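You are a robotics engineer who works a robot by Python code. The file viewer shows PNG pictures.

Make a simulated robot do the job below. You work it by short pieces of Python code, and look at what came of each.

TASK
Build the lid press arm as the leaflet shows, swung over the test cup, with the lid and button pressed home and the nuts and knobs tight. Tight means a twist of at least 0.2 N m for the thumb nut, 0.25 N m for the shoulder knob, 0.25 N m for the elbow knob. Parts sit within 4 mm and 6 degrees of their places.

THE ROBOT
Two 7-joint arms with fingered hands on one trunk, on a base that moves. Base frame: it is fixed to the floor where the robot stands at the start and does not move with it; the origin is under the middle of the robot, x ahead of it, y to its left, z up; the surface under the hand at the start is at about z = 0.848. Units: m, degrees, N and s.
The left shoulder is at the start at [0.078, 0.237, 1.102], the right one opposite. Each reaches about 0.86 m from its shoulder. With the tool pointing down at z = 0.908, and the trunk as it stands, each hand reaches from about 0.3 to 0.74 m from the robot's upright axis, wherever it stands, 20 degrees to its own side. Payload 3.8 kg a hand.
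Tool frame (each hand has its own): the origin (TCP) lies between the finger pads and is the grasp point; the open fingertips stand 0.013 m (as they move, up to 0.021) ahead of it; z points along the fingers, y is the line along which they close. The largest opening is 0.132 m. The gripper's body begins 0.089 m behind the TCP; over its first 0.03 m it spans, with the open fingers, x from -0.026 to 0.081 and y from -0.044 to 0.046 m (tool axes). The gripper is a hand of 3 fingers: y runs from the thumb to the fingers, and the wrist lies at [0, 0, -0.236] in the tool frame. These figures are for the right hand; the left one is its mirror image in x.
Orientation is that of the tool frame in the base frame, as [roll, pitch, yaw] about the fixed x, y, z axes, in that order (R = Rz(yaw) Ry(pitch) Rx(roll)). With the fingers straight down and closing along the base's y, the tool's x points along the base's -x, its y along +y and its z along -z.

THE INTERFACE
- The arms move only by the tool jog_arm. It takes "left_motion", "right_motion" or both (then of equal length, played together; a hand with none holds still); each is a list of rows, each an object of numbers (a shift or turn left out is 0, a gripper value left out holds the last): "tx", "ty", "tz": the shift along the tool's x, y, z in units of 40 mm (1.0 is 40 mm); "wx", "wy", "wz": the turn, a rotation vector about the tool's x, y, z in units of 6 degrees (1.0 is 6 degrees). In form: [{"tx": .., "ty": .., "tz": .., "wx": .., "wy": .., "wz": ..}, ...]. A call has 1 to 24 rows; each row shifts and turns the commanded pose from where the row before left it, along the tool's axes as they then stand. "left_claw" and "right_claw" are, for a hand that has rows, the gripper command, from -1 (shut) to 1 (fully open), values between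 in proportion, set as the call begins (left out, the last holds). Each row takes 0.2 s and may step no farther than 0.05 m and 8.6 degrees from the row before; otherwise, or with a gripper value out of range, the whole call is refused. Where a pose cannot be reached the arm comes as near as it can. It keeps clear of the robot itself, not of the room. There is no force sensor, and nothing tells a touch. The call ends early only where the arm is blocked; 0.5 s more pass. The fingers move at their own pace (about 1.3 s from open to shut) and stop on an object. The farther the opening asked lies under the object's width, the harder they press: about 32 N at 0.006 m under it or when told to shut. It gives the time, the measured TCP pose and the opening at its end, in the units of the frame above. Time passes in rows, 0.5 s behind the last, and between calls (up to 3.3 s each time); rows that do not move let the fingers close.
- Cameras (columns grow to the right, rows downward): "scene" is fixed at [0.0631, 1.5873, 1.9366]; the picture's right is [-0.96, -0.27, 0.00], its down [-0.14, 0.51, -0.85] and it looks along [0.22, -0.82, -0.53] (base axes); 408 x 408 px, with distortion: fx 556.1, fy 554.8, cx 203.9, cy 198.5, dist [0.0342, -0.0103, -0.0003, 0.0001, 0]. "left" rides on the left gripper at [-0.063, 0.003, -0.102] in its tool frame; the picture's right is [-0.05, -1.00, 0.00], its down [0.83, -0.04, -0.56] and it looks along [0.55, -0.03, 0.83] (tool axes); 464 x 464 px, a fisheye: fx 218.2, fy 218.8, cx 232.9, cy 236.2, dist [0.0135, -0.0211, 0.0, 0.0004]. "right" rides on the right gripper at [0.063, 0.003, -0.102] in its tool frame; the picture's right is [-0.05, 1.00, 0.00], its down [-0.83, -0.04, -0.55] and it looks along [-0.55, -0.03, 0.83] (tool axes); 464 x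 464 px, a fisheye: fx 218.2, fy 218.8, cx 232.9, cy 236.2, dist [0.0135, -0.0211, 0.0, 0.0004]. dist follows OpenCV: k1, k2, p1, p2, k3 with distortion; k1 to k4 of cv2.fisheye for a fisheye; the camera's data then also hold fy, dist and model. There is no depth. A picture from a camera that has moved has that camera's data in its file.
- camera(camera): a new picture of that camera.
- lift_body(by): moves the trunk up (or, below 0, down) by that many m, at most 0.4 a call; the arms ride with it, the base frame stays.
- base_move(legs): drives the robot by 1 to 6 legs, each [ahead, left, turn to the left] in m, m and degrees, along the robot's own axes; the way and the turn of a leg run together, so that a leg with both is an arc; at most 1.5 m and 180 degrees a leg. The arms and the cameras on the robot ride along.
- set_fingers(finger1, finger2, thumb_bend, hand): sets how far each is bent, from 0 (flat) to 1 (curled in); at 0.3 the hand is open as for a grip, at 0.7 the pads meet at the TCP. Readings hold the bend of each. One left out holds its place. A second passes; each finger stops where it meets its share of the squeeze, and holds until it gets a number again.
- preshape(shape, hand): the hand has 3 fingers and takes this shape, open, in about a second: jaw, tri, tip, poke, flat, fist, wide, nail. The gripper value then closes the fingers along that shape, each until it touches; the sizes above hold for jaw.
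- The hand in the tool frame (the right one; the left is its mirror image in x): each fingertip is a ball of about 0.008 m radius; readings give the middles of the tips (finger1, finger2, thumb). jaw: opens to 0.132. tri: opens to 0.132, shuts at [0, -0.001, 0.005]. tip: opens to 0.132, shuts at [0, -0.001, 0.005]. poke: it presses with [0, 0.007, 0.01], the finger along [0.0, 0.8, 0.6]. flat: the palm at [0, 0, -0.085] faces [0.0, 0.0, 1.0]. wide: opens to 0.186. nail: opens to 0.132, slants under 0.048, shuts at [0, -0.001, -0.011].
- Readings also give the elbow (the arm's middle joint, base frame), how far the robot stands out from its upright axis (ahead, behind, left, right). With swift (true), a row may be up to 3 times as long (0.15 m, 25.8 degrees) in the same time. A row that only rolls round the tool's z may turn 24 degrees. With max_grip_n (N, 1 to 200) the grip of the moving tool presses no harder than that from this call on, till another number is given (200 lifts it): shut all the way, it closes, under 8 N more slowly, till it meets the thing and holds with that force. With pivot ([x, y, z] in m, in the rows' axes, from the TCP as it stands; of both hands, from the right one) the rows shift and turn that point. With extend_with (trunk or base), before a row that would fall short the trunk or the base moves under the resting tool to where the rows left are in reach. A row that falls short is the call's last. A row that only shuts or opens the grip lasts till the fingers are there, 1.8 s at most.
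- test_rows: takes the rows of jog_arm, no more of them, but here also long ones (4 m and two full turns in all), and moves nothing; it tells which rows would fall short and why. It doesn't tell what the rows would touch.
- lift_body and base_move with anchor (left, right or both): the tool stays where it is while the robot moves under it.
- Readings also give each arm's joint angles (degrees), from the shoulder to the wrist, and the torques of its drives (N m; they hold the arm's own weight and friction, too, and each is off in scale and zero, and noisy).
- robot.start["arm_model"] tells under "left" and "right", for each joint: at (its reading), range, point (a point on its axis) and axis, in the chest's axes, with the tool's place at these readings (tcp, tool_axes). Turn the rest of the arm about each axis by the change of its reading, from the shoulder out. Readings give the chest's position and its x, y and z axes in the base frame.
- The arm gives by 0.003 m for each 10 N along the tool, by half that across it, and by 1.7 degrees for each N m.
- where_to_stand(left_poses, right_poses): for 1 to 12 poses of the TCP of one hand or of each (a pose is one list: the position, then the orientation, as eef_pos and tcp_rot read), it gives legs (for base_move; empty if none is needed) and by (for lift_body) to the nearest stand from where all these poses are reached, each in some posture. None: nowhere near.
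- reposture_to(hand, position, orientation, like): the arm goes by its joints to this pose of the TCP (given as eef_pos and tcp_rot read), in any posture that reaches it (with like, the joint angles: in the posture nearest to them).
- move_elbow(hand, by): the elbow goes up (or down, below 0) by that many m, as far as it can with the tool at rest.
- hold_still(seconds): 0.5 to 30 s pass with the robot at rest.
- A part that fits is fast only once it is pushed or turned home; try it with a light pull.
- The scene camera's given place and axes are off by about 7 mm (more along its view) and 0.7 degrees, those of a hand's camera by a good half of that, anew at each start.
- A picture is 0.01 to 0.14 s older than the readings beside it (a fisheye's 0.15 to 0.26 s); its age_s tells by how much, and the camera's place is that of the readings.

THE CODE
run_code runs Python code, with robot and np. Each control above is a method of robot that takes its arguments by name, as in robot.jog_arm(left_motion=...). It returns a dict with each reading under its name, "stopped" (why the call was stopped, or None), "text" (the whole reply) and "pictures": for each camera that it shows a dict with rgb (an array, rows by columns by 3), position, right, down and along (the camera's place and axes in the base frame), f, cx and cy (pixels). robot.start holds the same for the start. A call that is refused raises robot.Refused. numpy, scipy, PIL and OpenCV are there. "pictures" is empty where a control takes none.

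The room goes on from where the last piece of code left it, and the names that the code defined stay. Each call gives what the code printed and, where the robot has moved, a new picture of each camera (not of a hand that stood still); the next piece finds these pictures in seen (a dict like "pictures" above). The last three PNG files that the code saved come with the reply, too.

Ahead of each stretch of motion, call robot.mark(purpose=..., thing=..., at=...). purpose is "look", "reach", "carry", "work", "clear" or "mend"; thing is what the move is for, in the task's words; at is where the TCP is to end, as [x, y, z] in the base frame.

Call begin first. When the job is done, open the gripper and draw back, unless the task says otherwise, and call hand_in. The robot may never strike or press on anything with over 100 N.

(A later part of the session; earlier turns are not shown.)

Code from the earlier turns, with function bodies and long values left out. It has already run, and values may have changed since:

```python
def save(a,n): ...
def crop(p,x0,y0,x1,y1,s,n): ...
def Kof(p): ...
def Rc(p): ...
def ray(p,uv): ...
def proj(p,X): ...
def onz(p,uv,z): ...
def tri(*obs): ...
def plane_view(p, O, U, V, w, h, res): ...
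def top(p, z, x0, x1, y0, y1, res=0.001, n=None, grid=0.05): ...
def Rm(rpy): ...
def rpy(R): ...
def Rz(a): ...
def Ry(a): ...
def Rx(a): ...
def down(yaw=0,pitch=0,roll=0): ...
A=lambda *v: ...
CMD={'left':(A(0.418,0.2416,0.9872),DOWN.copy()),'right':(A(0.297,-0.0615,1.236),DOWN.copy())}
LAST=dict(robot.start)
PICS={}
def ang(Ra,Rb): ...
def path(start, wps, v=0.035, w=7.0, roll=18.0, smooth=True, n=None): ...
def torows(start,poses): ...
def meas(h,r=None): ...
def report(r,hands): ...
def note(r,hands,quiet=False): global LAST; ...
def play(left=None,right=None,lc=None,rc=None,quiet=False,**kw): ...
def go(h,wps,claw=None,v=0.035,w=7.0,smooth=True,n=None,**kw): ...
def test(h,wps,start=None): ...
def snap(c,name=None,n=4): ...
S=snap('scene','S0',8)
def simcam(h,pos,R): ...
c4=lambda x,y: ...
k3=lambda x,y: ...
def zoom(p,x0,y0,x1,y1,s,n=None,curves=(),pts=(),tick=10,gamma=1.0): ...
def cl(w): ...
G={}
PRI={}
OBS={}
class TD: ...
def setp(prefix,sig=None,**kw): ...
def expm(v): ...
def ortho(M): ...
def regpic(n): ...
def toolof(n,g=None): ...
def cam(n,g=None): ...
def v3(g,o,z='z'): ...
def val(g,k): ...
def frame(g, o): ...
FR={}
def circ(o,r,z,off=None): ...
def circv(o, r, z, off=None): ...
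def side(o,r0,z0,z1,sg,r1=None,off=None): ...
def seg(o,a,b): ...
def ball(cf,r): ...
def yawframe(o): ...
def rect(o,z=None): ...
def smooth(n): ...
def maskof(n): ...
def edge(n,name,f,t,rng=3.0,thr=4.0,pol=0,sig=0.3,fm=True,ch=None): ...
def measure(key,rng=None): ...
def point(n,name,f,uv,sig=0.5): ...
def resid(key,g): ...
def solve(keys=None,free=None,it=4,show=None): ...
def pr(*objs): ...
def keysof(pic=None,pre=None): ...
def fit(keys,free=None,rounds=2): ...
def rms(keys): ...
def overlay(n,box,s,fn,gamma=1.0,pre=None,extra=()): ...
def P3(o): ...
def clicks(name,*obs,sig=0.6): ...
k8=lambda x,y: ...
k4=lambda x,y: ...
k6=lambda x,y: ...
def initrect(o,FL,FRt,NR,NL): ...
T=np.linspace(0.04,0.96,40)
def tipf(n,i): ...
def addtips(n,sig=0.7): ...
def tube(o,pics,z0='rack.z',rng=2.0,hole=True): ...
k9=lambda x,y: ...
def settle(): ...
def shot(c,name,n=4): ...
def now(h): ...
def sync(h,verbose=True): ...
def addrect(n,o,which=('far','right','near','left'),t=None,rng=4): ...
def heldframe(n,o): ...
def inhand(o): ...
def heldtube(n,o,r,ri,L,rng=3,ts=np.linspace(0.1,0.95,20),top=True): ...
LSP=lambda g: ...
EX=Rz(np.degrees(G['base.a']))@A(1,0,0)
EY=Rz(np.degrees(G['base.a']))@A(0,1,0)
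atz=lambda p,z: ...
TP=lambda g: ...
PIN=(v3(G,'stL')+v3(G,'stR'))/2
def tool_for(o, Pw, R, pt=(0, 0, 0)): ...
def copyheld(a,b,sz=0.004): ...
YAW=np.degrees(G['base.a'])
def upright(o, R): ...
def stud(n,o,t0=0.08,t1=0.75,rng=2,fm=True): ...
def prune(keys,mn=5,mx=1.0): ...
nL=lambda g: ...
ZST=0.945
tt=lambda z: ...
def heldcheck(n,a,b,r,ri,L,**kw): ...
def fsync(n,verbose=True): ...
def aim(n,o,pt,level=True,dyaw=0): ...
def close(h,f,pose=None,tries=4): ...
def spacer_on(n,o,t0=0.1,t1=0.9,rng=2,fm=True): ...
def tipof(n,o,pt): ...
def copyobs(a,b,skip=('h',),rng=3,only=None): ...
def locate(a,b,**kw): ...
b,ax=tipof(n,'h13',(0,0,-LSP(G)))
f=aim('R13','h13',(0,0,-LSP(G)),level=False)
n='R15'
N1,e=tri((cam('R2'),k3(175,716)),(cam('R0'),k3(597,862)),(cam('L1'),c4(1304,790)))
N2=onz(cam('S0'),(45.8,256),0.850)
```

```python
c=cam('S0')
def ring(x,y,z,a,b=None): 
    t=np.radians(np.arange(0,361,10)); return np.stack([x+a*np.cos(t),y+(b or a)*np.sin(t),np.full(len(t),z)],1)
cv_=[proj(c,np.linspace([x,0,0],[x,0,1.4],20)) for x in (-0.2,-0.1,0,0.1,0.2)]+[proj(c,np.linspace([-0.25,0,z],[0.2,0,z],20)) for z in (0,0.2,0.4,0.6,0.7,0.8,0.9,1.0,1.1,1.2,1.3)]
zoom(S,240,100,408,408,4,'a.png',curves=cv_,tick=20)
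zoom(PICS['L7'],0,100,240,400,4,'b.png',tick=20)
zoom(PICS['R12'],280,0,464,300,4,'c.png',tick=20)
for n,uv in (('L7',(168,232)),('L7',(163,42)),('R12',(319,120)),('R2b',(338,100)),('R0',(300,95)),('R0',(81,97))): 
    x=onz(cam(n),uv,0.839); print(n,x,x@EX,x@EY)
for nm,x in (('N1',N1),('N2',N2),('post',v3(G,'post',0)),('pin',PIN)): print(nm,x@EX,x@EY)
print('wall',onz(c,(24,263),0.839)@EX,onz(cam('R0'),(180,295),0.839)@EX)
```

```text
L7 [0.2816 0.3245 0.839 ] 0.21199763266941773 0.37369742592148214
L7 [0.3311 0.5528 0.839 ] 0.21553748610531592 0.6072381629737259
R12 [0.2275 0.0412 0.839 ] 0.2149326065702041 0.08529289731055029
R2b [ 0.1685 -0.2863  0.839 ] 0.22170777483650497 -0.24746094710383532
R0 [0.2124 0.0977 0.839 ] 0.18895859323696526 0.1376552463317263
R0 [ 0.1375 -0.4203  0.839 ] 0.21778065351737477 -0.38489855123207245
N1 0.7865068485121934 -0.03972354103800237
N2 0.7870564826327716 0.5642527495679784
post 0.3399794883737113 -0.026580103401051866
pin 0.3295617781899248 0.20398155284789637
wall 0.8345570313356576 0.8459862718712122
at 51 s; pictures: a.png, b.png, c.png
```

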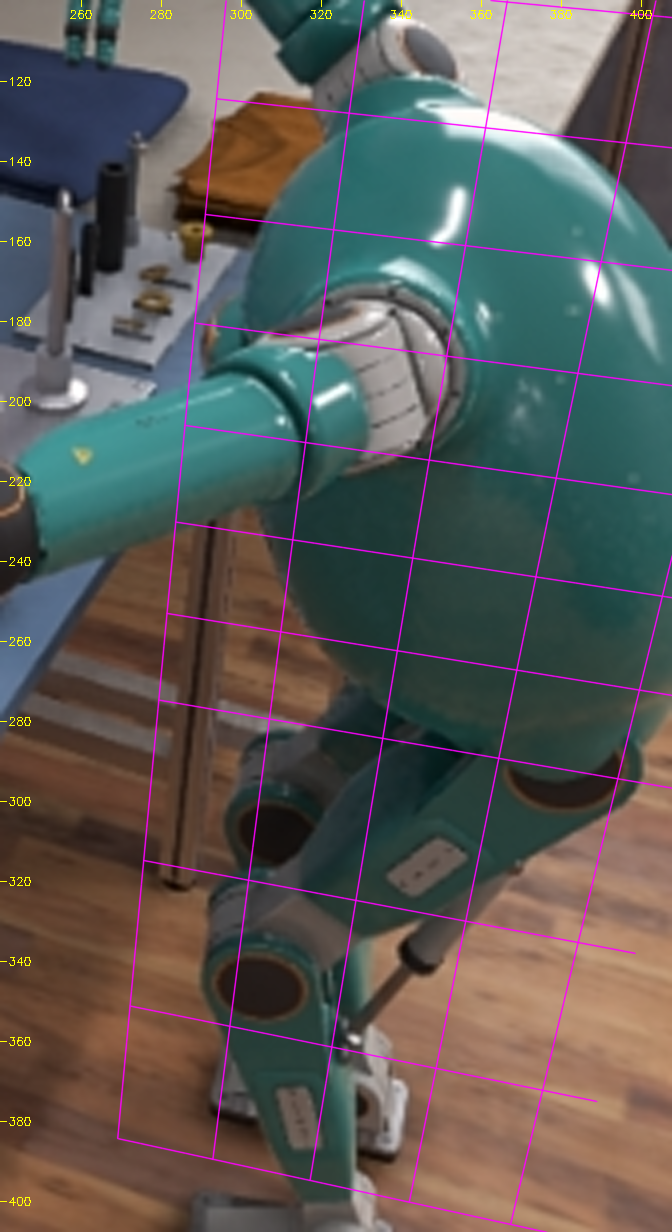

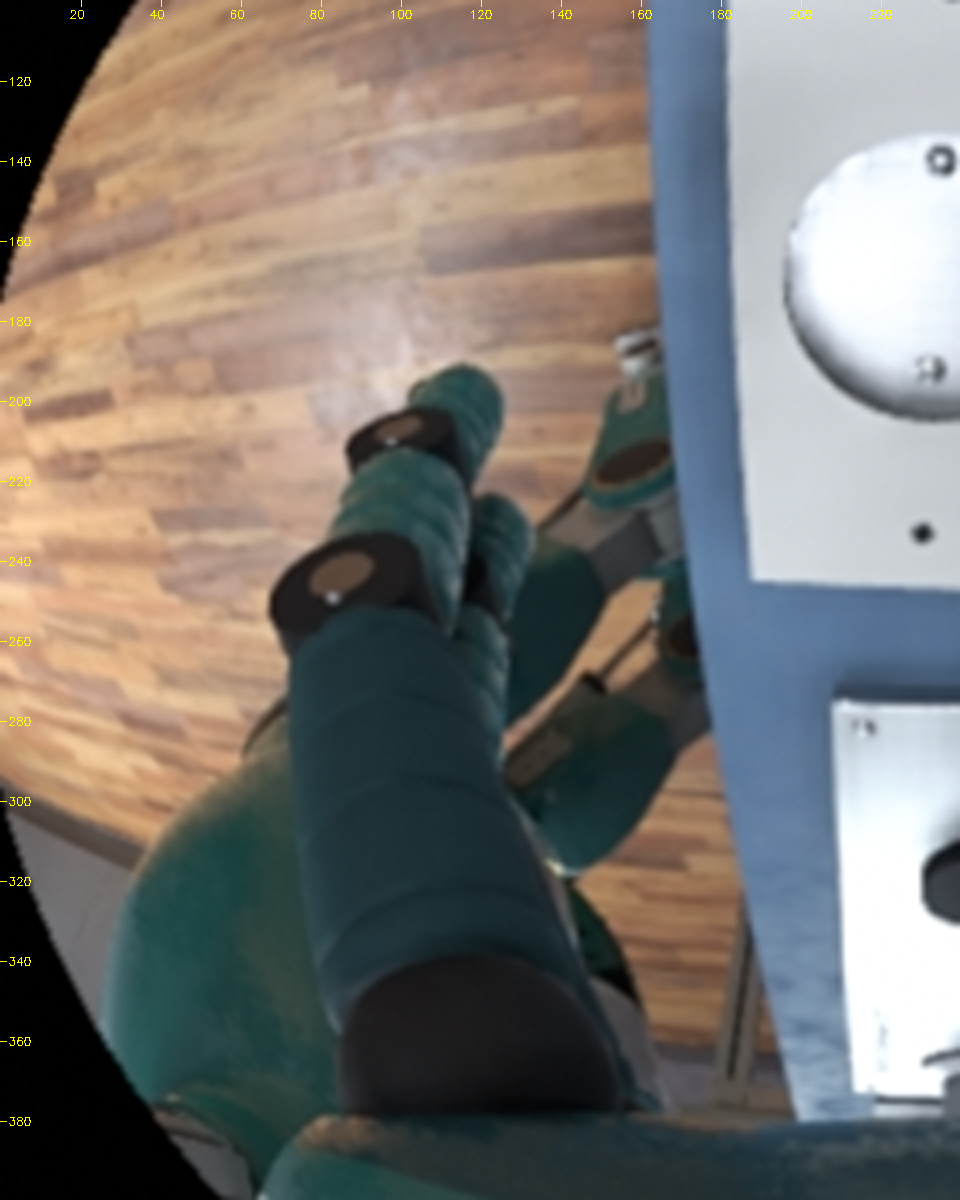

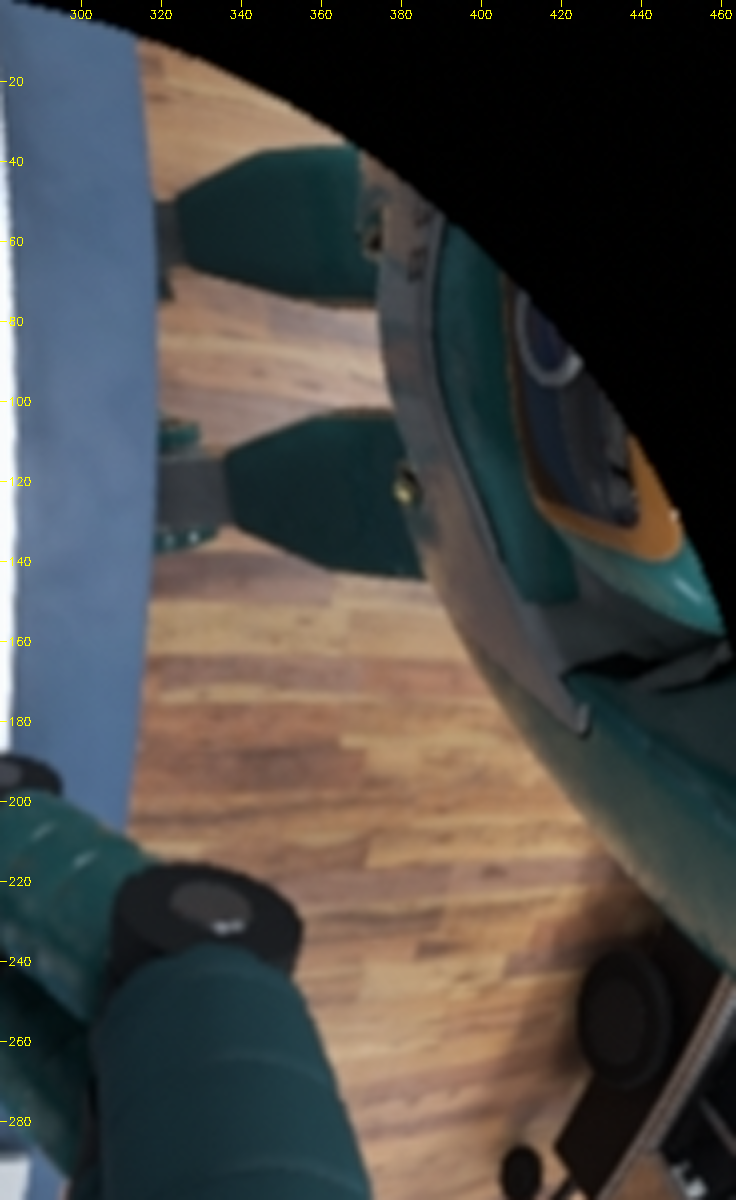

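```python
setp('hold',R=0.0405,rh=0.0035,d=0.0765,z0=0.851)
HO={'A':(0,'hold.d'),'B':(0,lambda g:-g['hold.d'])}
for n in ('L7','L0','L2b'):
    for k,off in HO.items():
        if n=='L2b' and k=='A': continue
        edge(n,'hold_h'+k,circ('hold','hold.rh','hold.z',off),np.arange(0,360,30.),rng=1.5,fm=False)
edge('L7','hold_R',circv('hold','hold.R','hold.z'),np.arange(-100,101,8.),rng=3,fm=False,thr=2)
edge('L0','hold_R',circv('hold','hold.R','hold.z'),np.arange(-80,81,8.),rng=3,thr=2)
fit([k for k in OBS if k[1].startswith('hold')],free=['hold'],rounds=3); pr('hold'); print('stud gap',np.linalg.norm((v3(G,'stL')-v3(G,'stR'))[:2])/2); rms([k for k in OBS if k[1][:6] in('hold_h','hold_R')])
O_,M_=frame(G,'hold')
def box(z,hx=G['hold.hx'],hy=G['hold.hy']): 
    c_=[O_+M_@A(a*hx,b*hy,z) for a,b in ((1,1),(1,-1),(-1,-1),(-1,1),(1,1))]; return np.vstack([np.linspace(a,b,10) for a,b in zip(c_[:-1],c_[1:])])
a=overlay('L3',(120,280,260,380),8,None,pre='zz',extra=[box(0.851)[:10],box(0.839)[:10]],gamma=0.7); b=overlay('L4',(200,250,360,370),7,None,pre='zz',extra=[box(0.851)[:10],box(0.839)[:10]],gamma=0.7)
save(a,'a.png'); save(b,'b.png'); overlay('L7',(170,60,310,260),5,'c.png',pre='hold')
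```

```text
hold x=380.7(0.0) y=397.5(0.0) z=857.0(0.0) a=-198.9(0.5) hx=53.2(0.0) hy=96.9(0.0) R=39.5(0.1) rh=3.0(0.1) d=76.5(0.1) z0=851.0(0.0)
stud gap 0.07606844008283047
L7/hold_hA 12 0.20; L7/hold_hB 12 0.22; L0/hold_hA 12 0.18; L0/hold_hB 12 0.21; L2b/hold_hB 12 0.13; L7/hold_R 25 0.91; L0/hold_R 18 0.95
at 51 s; pictures: a.png, b.png, c.png
```

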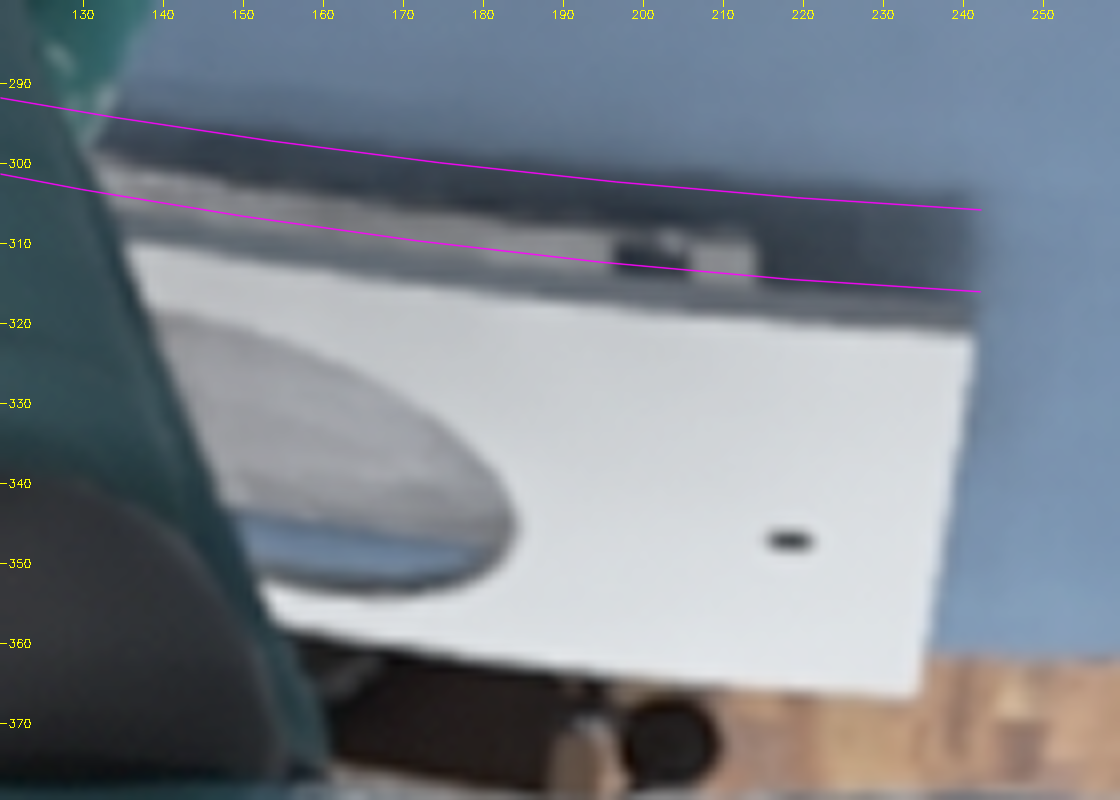

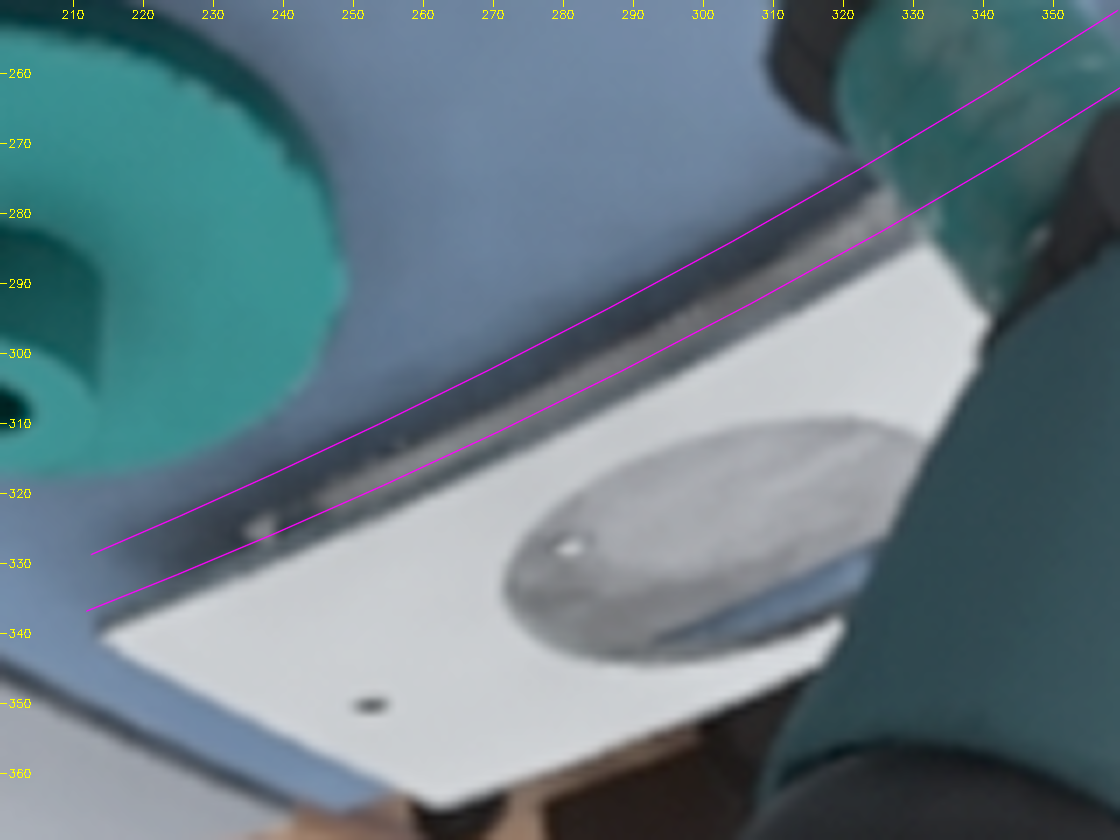

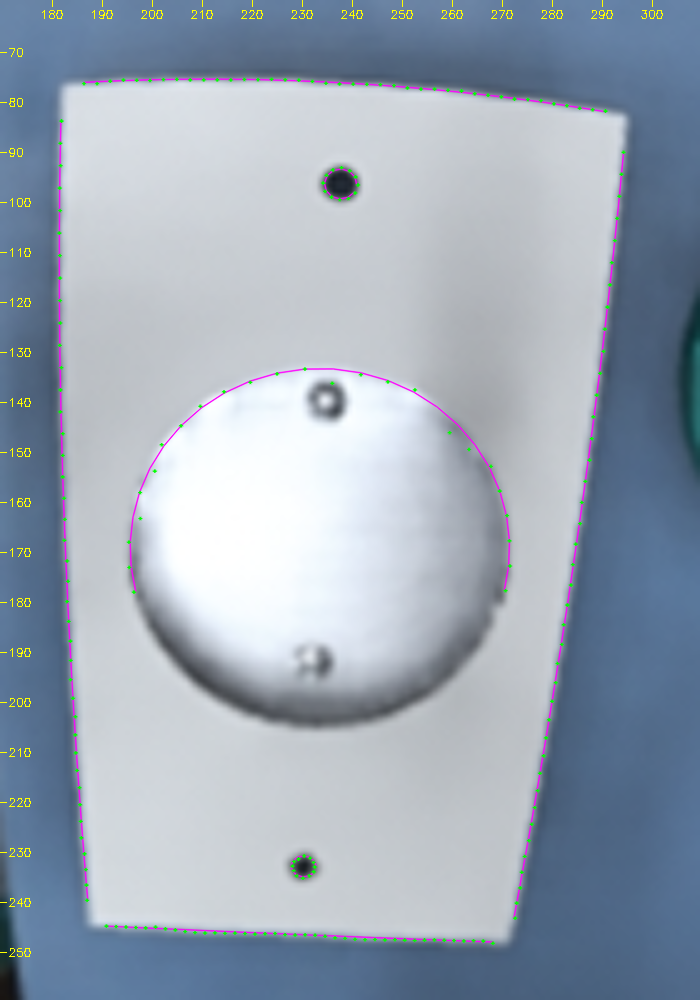

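```python
locate('R13','R15',only=('base','hold','foot_b','stL')); fsync('R15')
q0,Rb=CMD['right']
robot.mark(purpose='clear',thing='spacer',at=[0.55,-0.2,0.98])
play(right=[CMD['right']]*2,rc=cl(0.032),quiet=True)
Rl=down(np.degrees(G['hold.a'])+90); tl=v3(G,'hold',0.859)
pr_=path(CMD['right'],[(q0+A(0,0,0.06),Rb,0.025),(A(0.47,0.04,0.99),down(55)),(A(0.55,-0.2,0.98),down(YAW))],v=0.04,w=8)
pl=path(CMD['left'],[(tl+A(0,0,0.03),Rl,0.025),(tl,Rl,0.012)])
pl=[CMD['left']]*(len(pr_)-len(pl))+pl
robot.mark(purpose='reach',thing='holder plate',at=tl.tolist())
play(left=pl,right=pr_,rc=cl(0.045))
n='L16'; shot('left',n); shot('right','R16')
addrect(n,'hold',rng=5)
for k,off in HO.items(): edge(n,'hold_h'+k,circ('hold','hold.rh','hold.z',off),np.arange(0,360,30.),rng=4,fm=False)
addrect(n,'base',('left',),rng=4)
fit(keysof(n),free=['p'+n],rounds=3); prune(keysof(n)); rms(keysof(n)); o,Tt=toolof(n); print('plate in tool',Tt.T@(v3(G,'hold')-o),rpy(Tt),rpy(Rl))
overlay(n,(60,0,420,400),3,'a.png'); zoom(PICS['R16'],0,0,464,400,3,'b.png',tick=20)
```

```text
sync R15 true-cmd [-0.07  3.97 -0.97] [-0.14 -0.29  0.1 ]
left t=55.8 pos [0.3808 0.3959 0.8575] err mm [ 0.1 -1.6 -1.5] rot err [-0.3  0.1 -0. ] w 0.1316 q [82.5, 108.9, -69.8, 124.6, -82.1, 71.2, 25.7] tau [7.11, 7.66, 4.75, -0.06, -0.03, -0.09, 0.09]
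right t=55.8 pos [ 0.5487 -0.2057  0.9804] err mm [-1.3 -5.7  0.4] rot err [0.  0.1 0.1] w 0.0444 q [120.1, 66.4, -81.3, 89.5, 105.2, -92.4, -29.1] tau [13.52, 4.76, 6.75, -1.28, 0.14, 0.01, -0.06]
L16/hold_far 40 0.14; L16/hold_right 40 0.28; L16/hold_near 39 0.24; L16/hold_left 40 0.16; L16/hold_hA 12 0.84; L16/hold_hB 12 0.24; L16/base_left 25 0.37
plate in tool [ 0.0004 -0.0005  0.0009] [-179.7421   -0.217  -101.5175] [-180.       0.    -101.399]
at 56 s; pictures: scene, right, left, a.png, b.png
```

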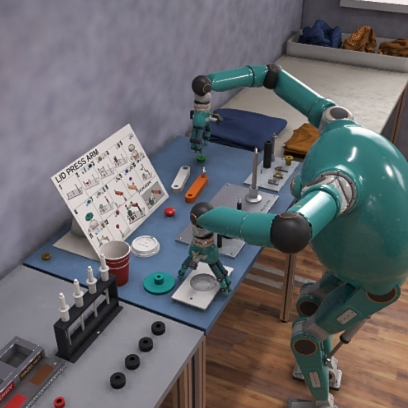

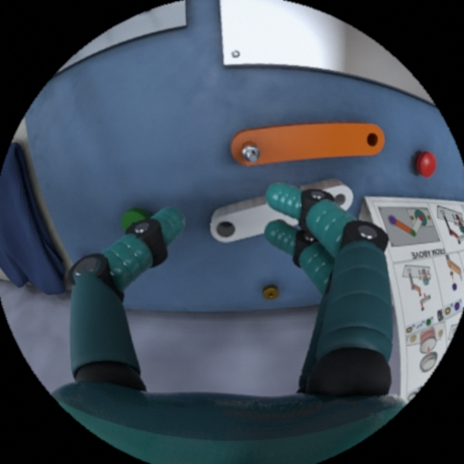

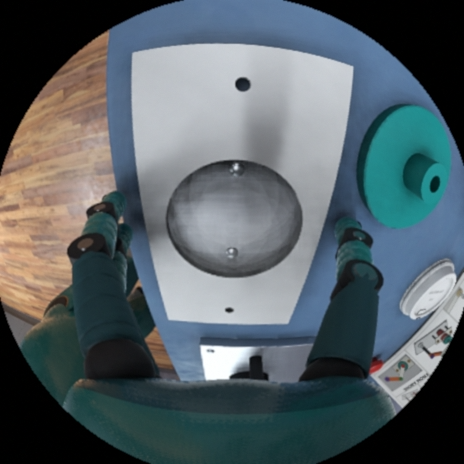

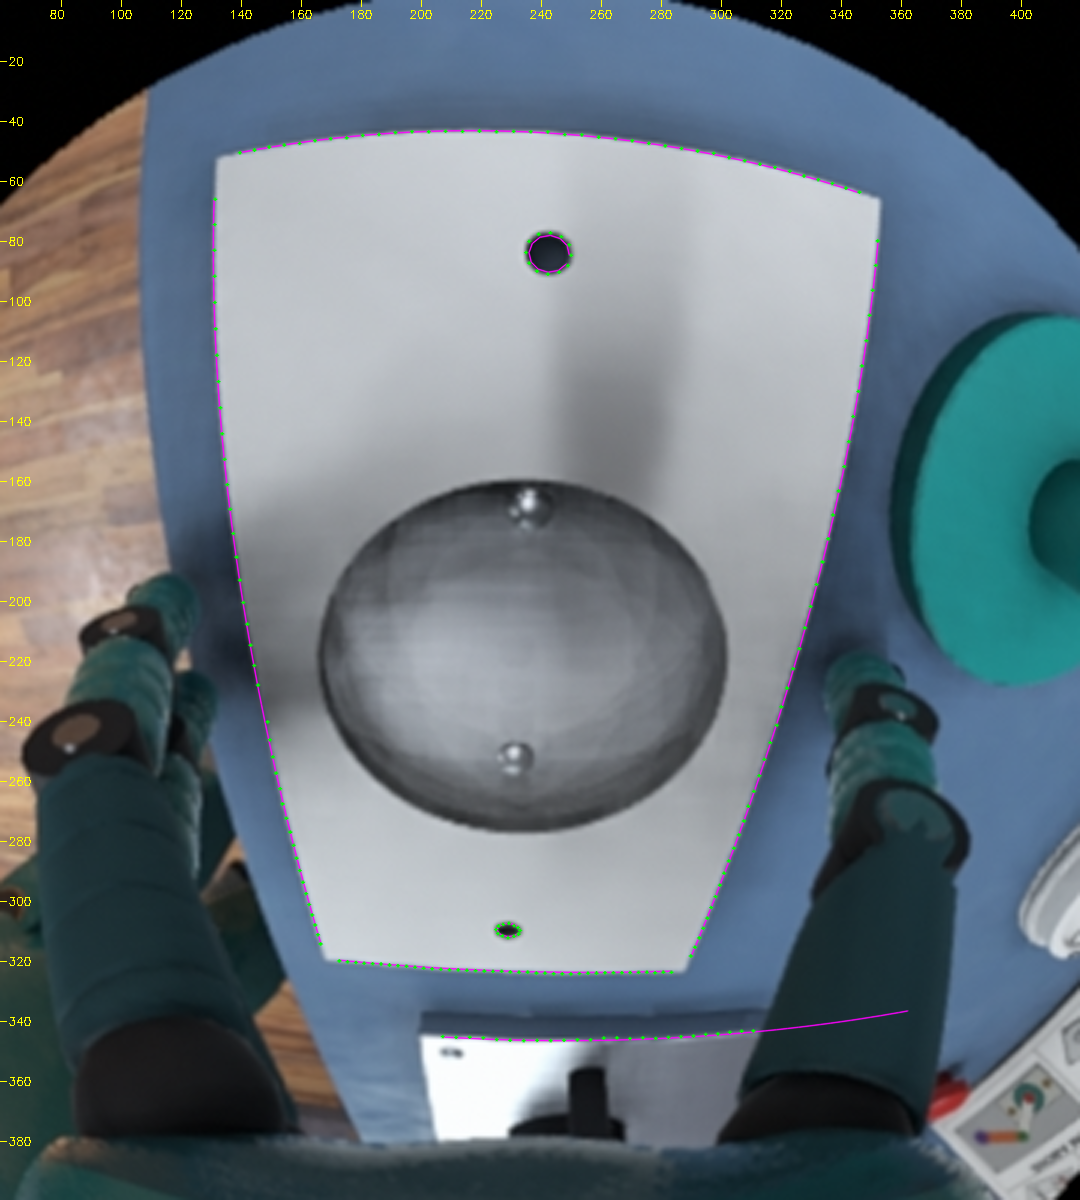

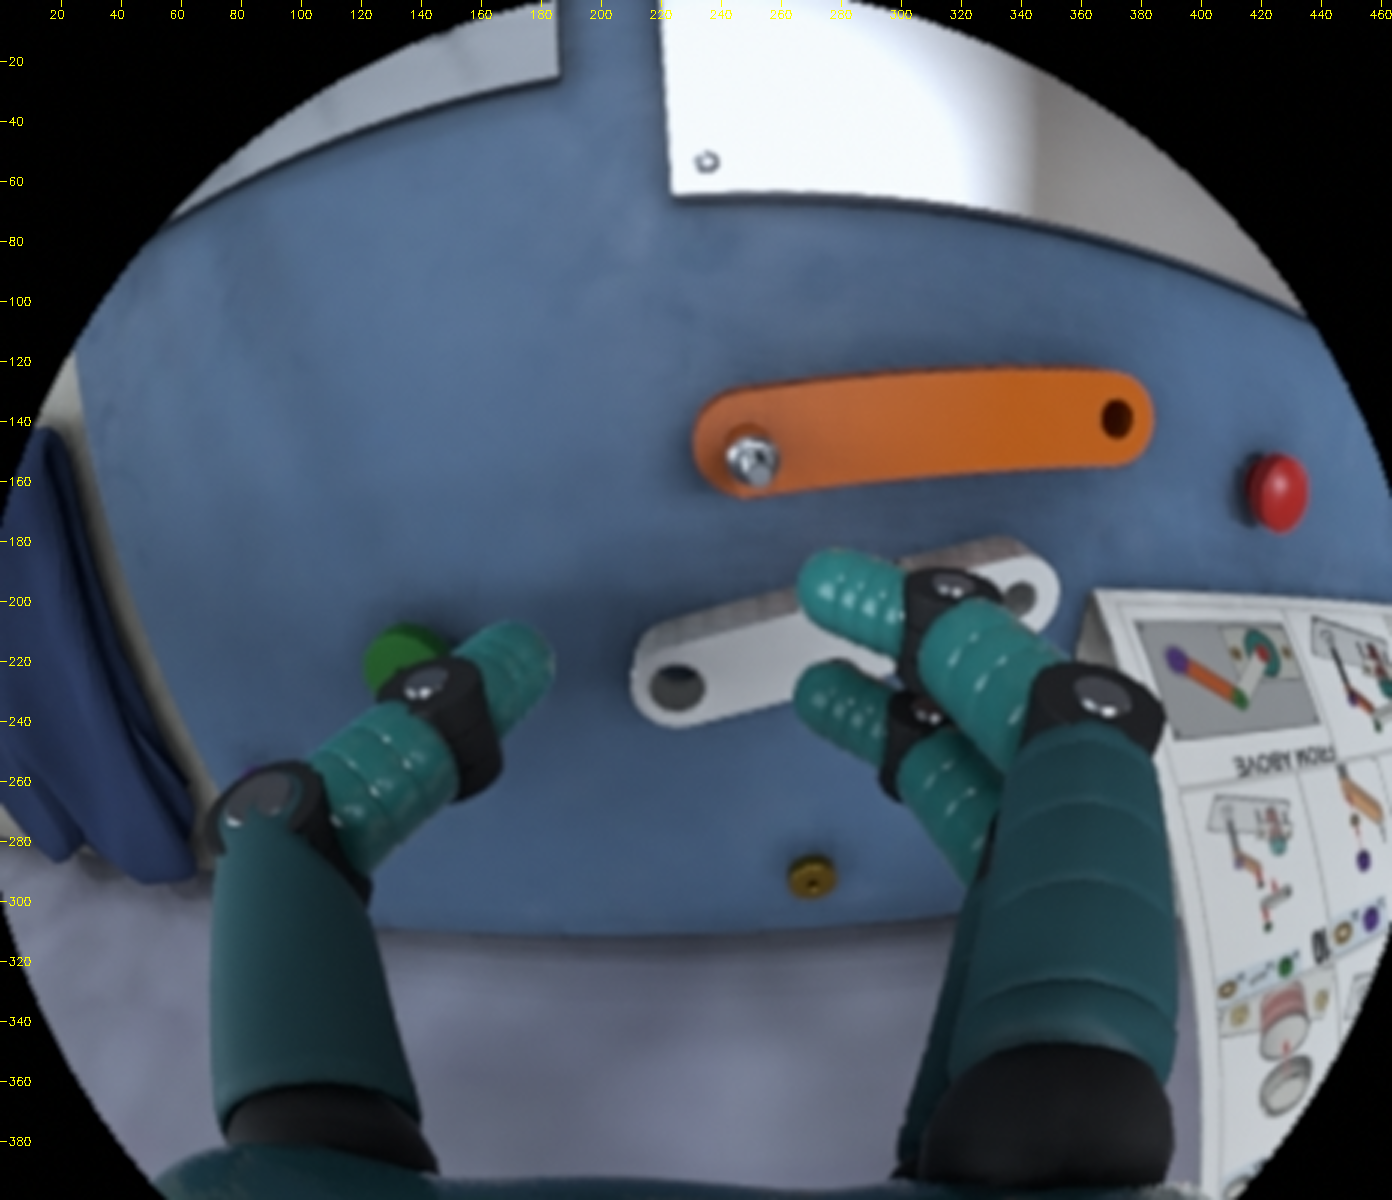

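```python
fsync('L16'); p0,Ra=CMD['left']
close('left',20,(p0+A(0,0,0.001),Ra))
if 0.098<LAST['left_width']<0.11:
    PIN=(v3(G,'stL')+v3(G,'stR'))/2; d=v3(G,'stL')-v3(G,'stR'); ys=np.degrees(np.arctan2(d[1],d[0])); print('stud yaw',ys)
    Rl=down(ys); tl=atz(PIN,0.960)
    robot.mark(purpose='carry',thing='holder plate',at=tl.tolist())
    go('left',[(p0+A(0,0,0.025),Ra,0.012),(atz(p0,0.955)-0.02*EY,Ra,0.025),(atz(PIN+0.19*EY,0.975),Rl),(atz(PIN+0.02*EY,0.972),Rl),(tl,Rl,0.015)],v=0.035)
    n='L17'; shot('left',n); zoom(PICS[n],60,0,420,400,3,'a.png',tick=20)
```

```text
sync L16 true-cmd [-0.45  0.49 -1.08] [-0.26 -0.21 -0.12]
left t=59.0 pos [0.3787 0.3966 0.8572] err mm [-1.6 -1.4 -1.7] rot err [-0.3 -0.  -0.1] w 0.0972 q [82.5, 109.2, -69.7, 124.7, -82.0, 71.1, 25.5] tau [6.85, 7.06, 5.13, -0.94, -0.06, -0.04, -0.05]
tips [[-0.0129, 0.0559, 0.0052], [0.0115, 0.0559, 0.0059], [-0.0001, -0.0603, 0.0038]]
at 59 s; pictures: scene, left
```

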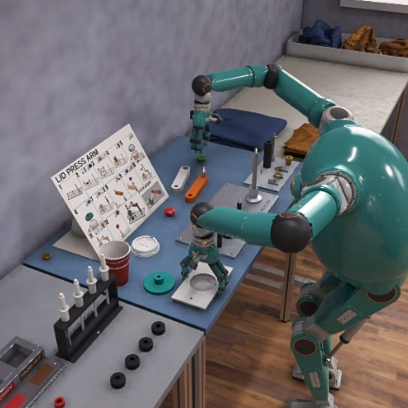

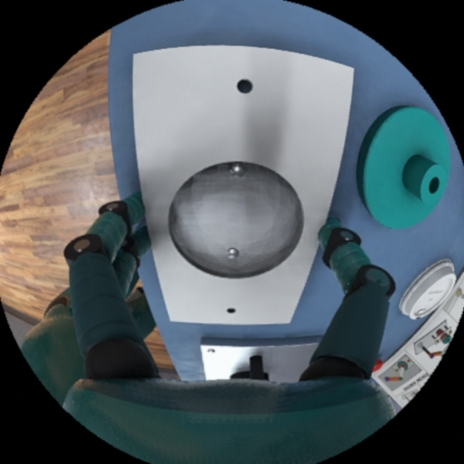

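```python
n='L17'; shot('left',n)
def heldplate(n,o,init=None,rng=5):
    if init is None: setp(o,x=0.0004,y=-0.001,z=(0.002,0.004),rx=(0,0.1),ry=(0,0.1),rz=(np.pi/2*0,0.1))
    else: copyheld(init,o); setp(o,rz=(G[init+'.rz'],0.1))
    q=heldframe(n,o); F=FR[q]; FR[q]=lambda g:(lambda a:(a[0],a[1]@Rz(-90)))(F(g))
    c=[(1,1),(1,-1),(-1,-1),(-1,1)]; P_=lambda s:(lambda g:s[0]*g['hold.hx'],lambda g:s[1]*g['hold.hy'],0)
    for i in range(4): edge(n,o+'_e%d'%i,seg(q,P_(c[i]),P_(c[(i+1)%4])),T,rng=rng,thr=8)
    for k,off in HO.items(): edge(n,o+'_h'+k,circ(q,'hold.rh',0,off),np.arange(0,360,30.),rng=rng-2,fm=False,sig=0.5)
    fit(keysof(n,o),free=[o+'.'],rounds=3)
    for k in keysof(n,o): OBS[k]['rng']=2
    fit(keysof(n,o),free=[o+'.'],rounds=1); rms(keysof(n,o)); pr(o); return q
G['hold.rh']=0.0034; PRI['hold.rh']=(0.0034,0.00005)
heldplate(n,'hh17')
save(np.hstack([overlay(n,(80,170,180,280),7,None,gamma=0.7,extra=[ball(tipf(n,i),0.008)(G,cam(n)['position'],np.arange(0,361,10.)) for i in range(3)]),overlay(n,(290,170,390,280),7,None,gamma=0.7,extra=[ball(tipf(n,i),0.008)(G,cam(n)['position'],np.arange(0,361,10.)) for i in range(3)])]),'a.png')
```

```text
L17/hh17_e0 35 0.12; L17/hh17_e1 40 0.17; L17/hh17_e2 31 0.10; L17/hh17_e3 40 0.18; L17/hh17_hA 12 0.17; L17/hh17_hB 12 0.37
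hh17 x=1.2(0.1) y=-1.7(0.1) z=1.2(0.1) rx=-14.8(2.1) ry=0.1(0.9) rz=-6.4(0.6)
at 59 s; pictures: a.png
```

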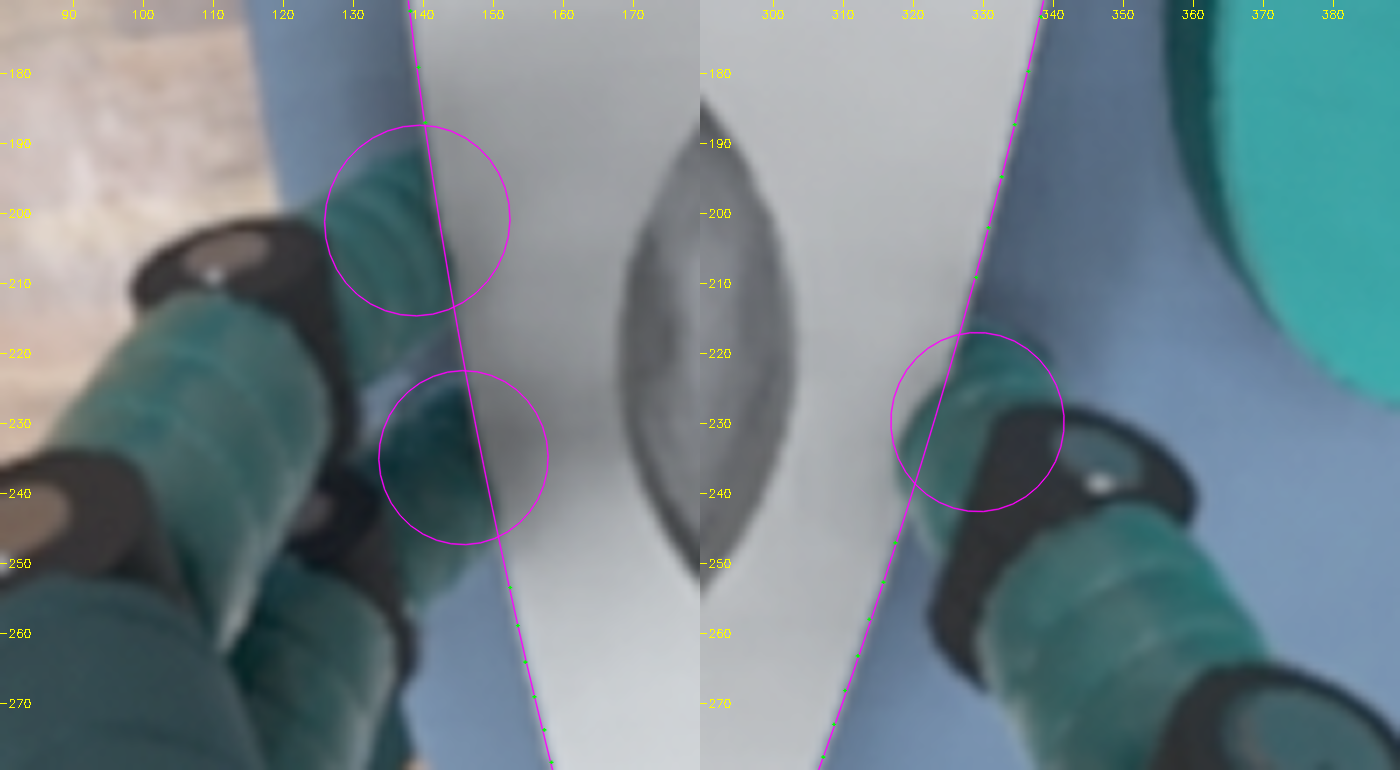

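```python
p0,Ra=CMD['left']
PIN=(v3(G,'stL')+v3(G,'stR'))/2; d=v3(G,'stL')-v3(G,'stR'); ys=np.degrees(np.arctan2(d[1],d[0])); print('stud yaw',ys)
Rl=down(ys); tl=tool_for('hh17',atz(PIN,0.958),Rl)
robot.mark(purpose='carry',thing='holder plate',at=tl.tolist())
go('left',[(p0+A(0,0,0.025),Ra,0.012),(atz(p0,0.955)-0.02*EY,Ra,0.025),(atz(PIN+0.19*EY,0.975),Rl),(atz(PIN+0.02*EY,0.972),Rl),(tl,Rl,0.015)],v=0.035)
n='L18'; shot('left',n); heldplate(n,'hh18','hh17'); overlay(n,(60,0,420,400),3,'a.png')
```

```text
stud yaw 78.61783870600401
left t=62.3 pos [0.3615 0.1333 0.9581] err mm [-0.7 -3.  -1.1] rot err [0.  0.  0.1] w 0.0971 q [107.7, 67.0, -60.2, 131.2, -74.9, 95.6, 78.8] tau [12.18, 3.15, 4.83, -1.39, -0.11, -0.15, -0.01]
L18/hh18_e0 26 0.15; L18/hh18_e1 34 0.28; L18/hh18_e2 30 0.12; L18/hh18_e3 36 0.15; L18/hh18_hA 12 0.32; L18/hh18_hB 12 0.50
hh18 x=1.1(0.1) y=-1.7(0.1) z=1.4(0.1) rx=-19.9(2.3) ry=7.7(0.9) rz=-6.7(0.6)
at 63 s; pictures: scene, left, a.png
```

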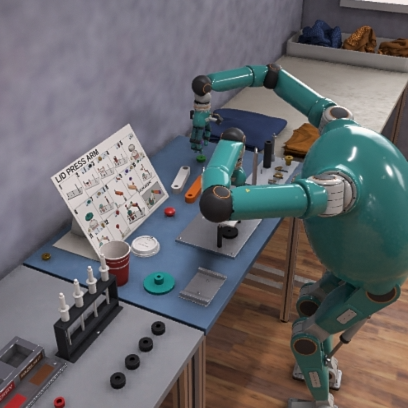

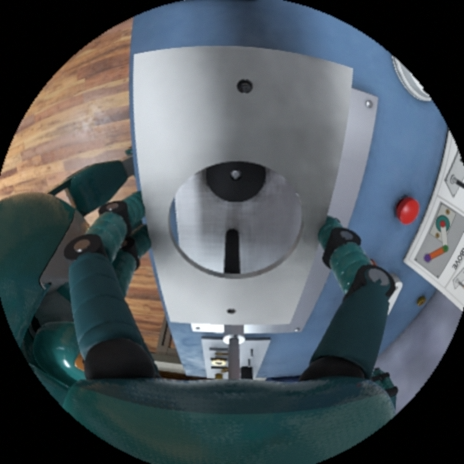

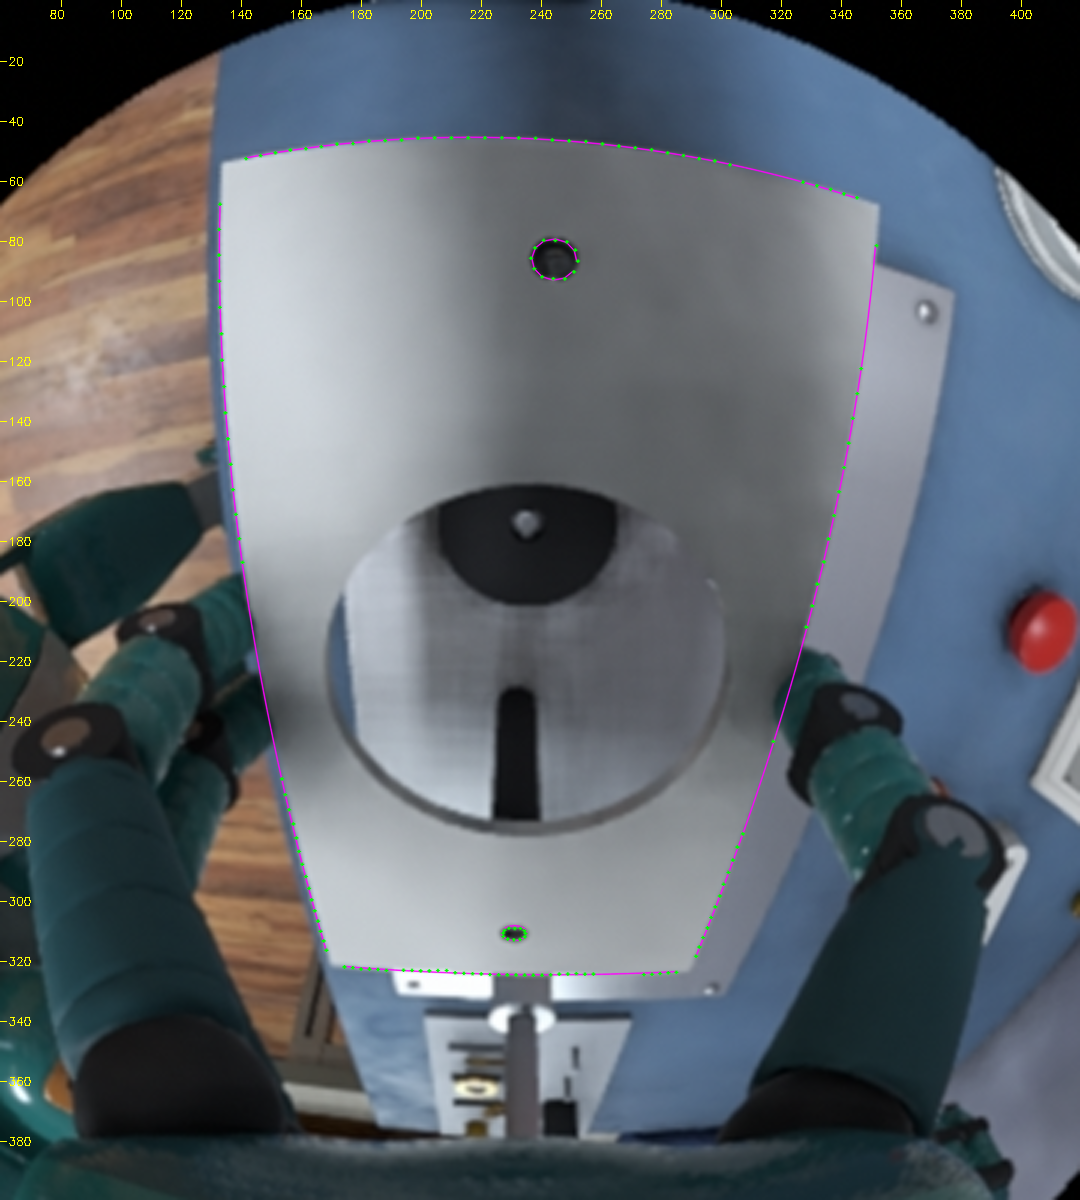

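```python
def edge(n,name,f,t,rng=3.0,thr=4.0,pol=0,sig=0.3,fm=True,ch=None):
    t=np.array(t,float); c=cam(n)['position']
    if not (name[0]=='h' and not name.startswith('hold')) and not name.startswith('tip'):
        for oc in PICS[n].get('occ',[]):
            if len(t): t=t[~oc(c,f(G,c,t))]
    if len(t)<2: OBS.pop((n,name),None); return
    OBS[(n,name)]=dict(f=f,t0=t,rng=rng,thr=thr,pol=pol,sig=sig,fm=fm,ch=ch); measure((n,name))
def occ_plate(q,z=0,m=0.002):
    def oc(c,X):
        O,R=frame(G,q); a=R.T@(c-O); b=(X-O)@R; hid=np.zeros(len(X),bool)
        for zz in (val(G,z),val(G,z)-0.005):
            s=(zz-a[2])/(b[:,2]-a[2]); p=a+(b-a)*s[:,None]
            hid|=(s>0)&(s<1)&(np.abs(p[:,0])<G['hold.hx']+m)&(np.abs(p[:,1])<G['hold.hy']+m)&(np.hypot(p[:,0],p[:,1])>0.040-m)
        return hid
    return oc
n='L18'; PICS[n]['occ']=[occ_plate('hh18@L18')]
addrect(n,'base',t=np.linspace(0.01,0.99,80),rng=3)
edge(n,'padS_t',circv('padS','pad.r','padS.z'),np.arange(95,266,6.),fm=False)
spacer_on(n,'stR',0.05,0.95,rng=3,fm=False); edge(n,'stR_spb',circv('stR','sp1.r','base.z'),np.arange(-60,61,15.),fm=False)
for sg in (1,-1): edge(n,'post_s%d'%sg,side('post','post.r',0.905,0.96,sg),np.linspace(0.0,1,12),rng=3,fm=False)
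point(n,'sFL',P3('sFL'),(60+(927+.5)/3-.5,(311+.5)/3-.5))
fit(keysof(n),free=['p'+n+'.'],rounds=3); prune(keysof(n)); fit(keysof(n),free=['p'+n+'.','hh18'],rounds=1); rms(keysof(n)); pr('p'+n)
def holes(q):
    O,R=frame(G,q); return [O+R@A(0,s*G['hold.d'],-0.005) for s in (1,-1)],R
hs,Rp=holes('hh18@L18'); print([(h_-v3(G,s,ZST))*1e3 for h_,s in zip(hs,('stL','stR'))],Rp[:,2])
a=overlay(n,(225,66,265,106),20,None,pre='zz',gamma=0.5,extra=[circ('stL','stL.r',ZST)(G,None,np.arange(0,361,20.))]); b=zoom(PICS[n],225,66,265,106,20,gamma=0.5)
save(np.hstack([a,b]),'a.png'); overlay(n,(140,70,400,390),4,'b.png',gamma=0.8)
```

```text
L18/hh18_e0 26 0.15; L18/hh18_e1 34 0.28; L18/hh18_e2 30 0.11; L18/hh18_e3 36 0.16; L18/hh18_hA 12 0.32; L18/hh18_hB 12 0.49; L18/base_far 64 0.31; L18/base_right 77 0.94; L18/base_near 15 0.22; L18/base_left 11 0.21; L18/padS_t 29 0.36; L18/stR_sp1 14 0.18; L18/stR_sp-1 14 0.17; L18/stR_spb 9 0.21; L18/post_s1 11 0.45; L18/post_s-1 12 0.93; L18/sFL 2 0.41
pL18 tx=-0.3(0.1) ty=0.4(0.1) tz=-1.3(0.2) rx=1.8(0.7) ry=-2.1(0.8) rz=1.7(0.5)
[array([-1.0571,  0.1283,  6.5829]), array([-0.3632, -0.9045,  7.8448])] [0.0164 0.0052 0.9999]
at 63 s; pictures: a.png, b.png
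```

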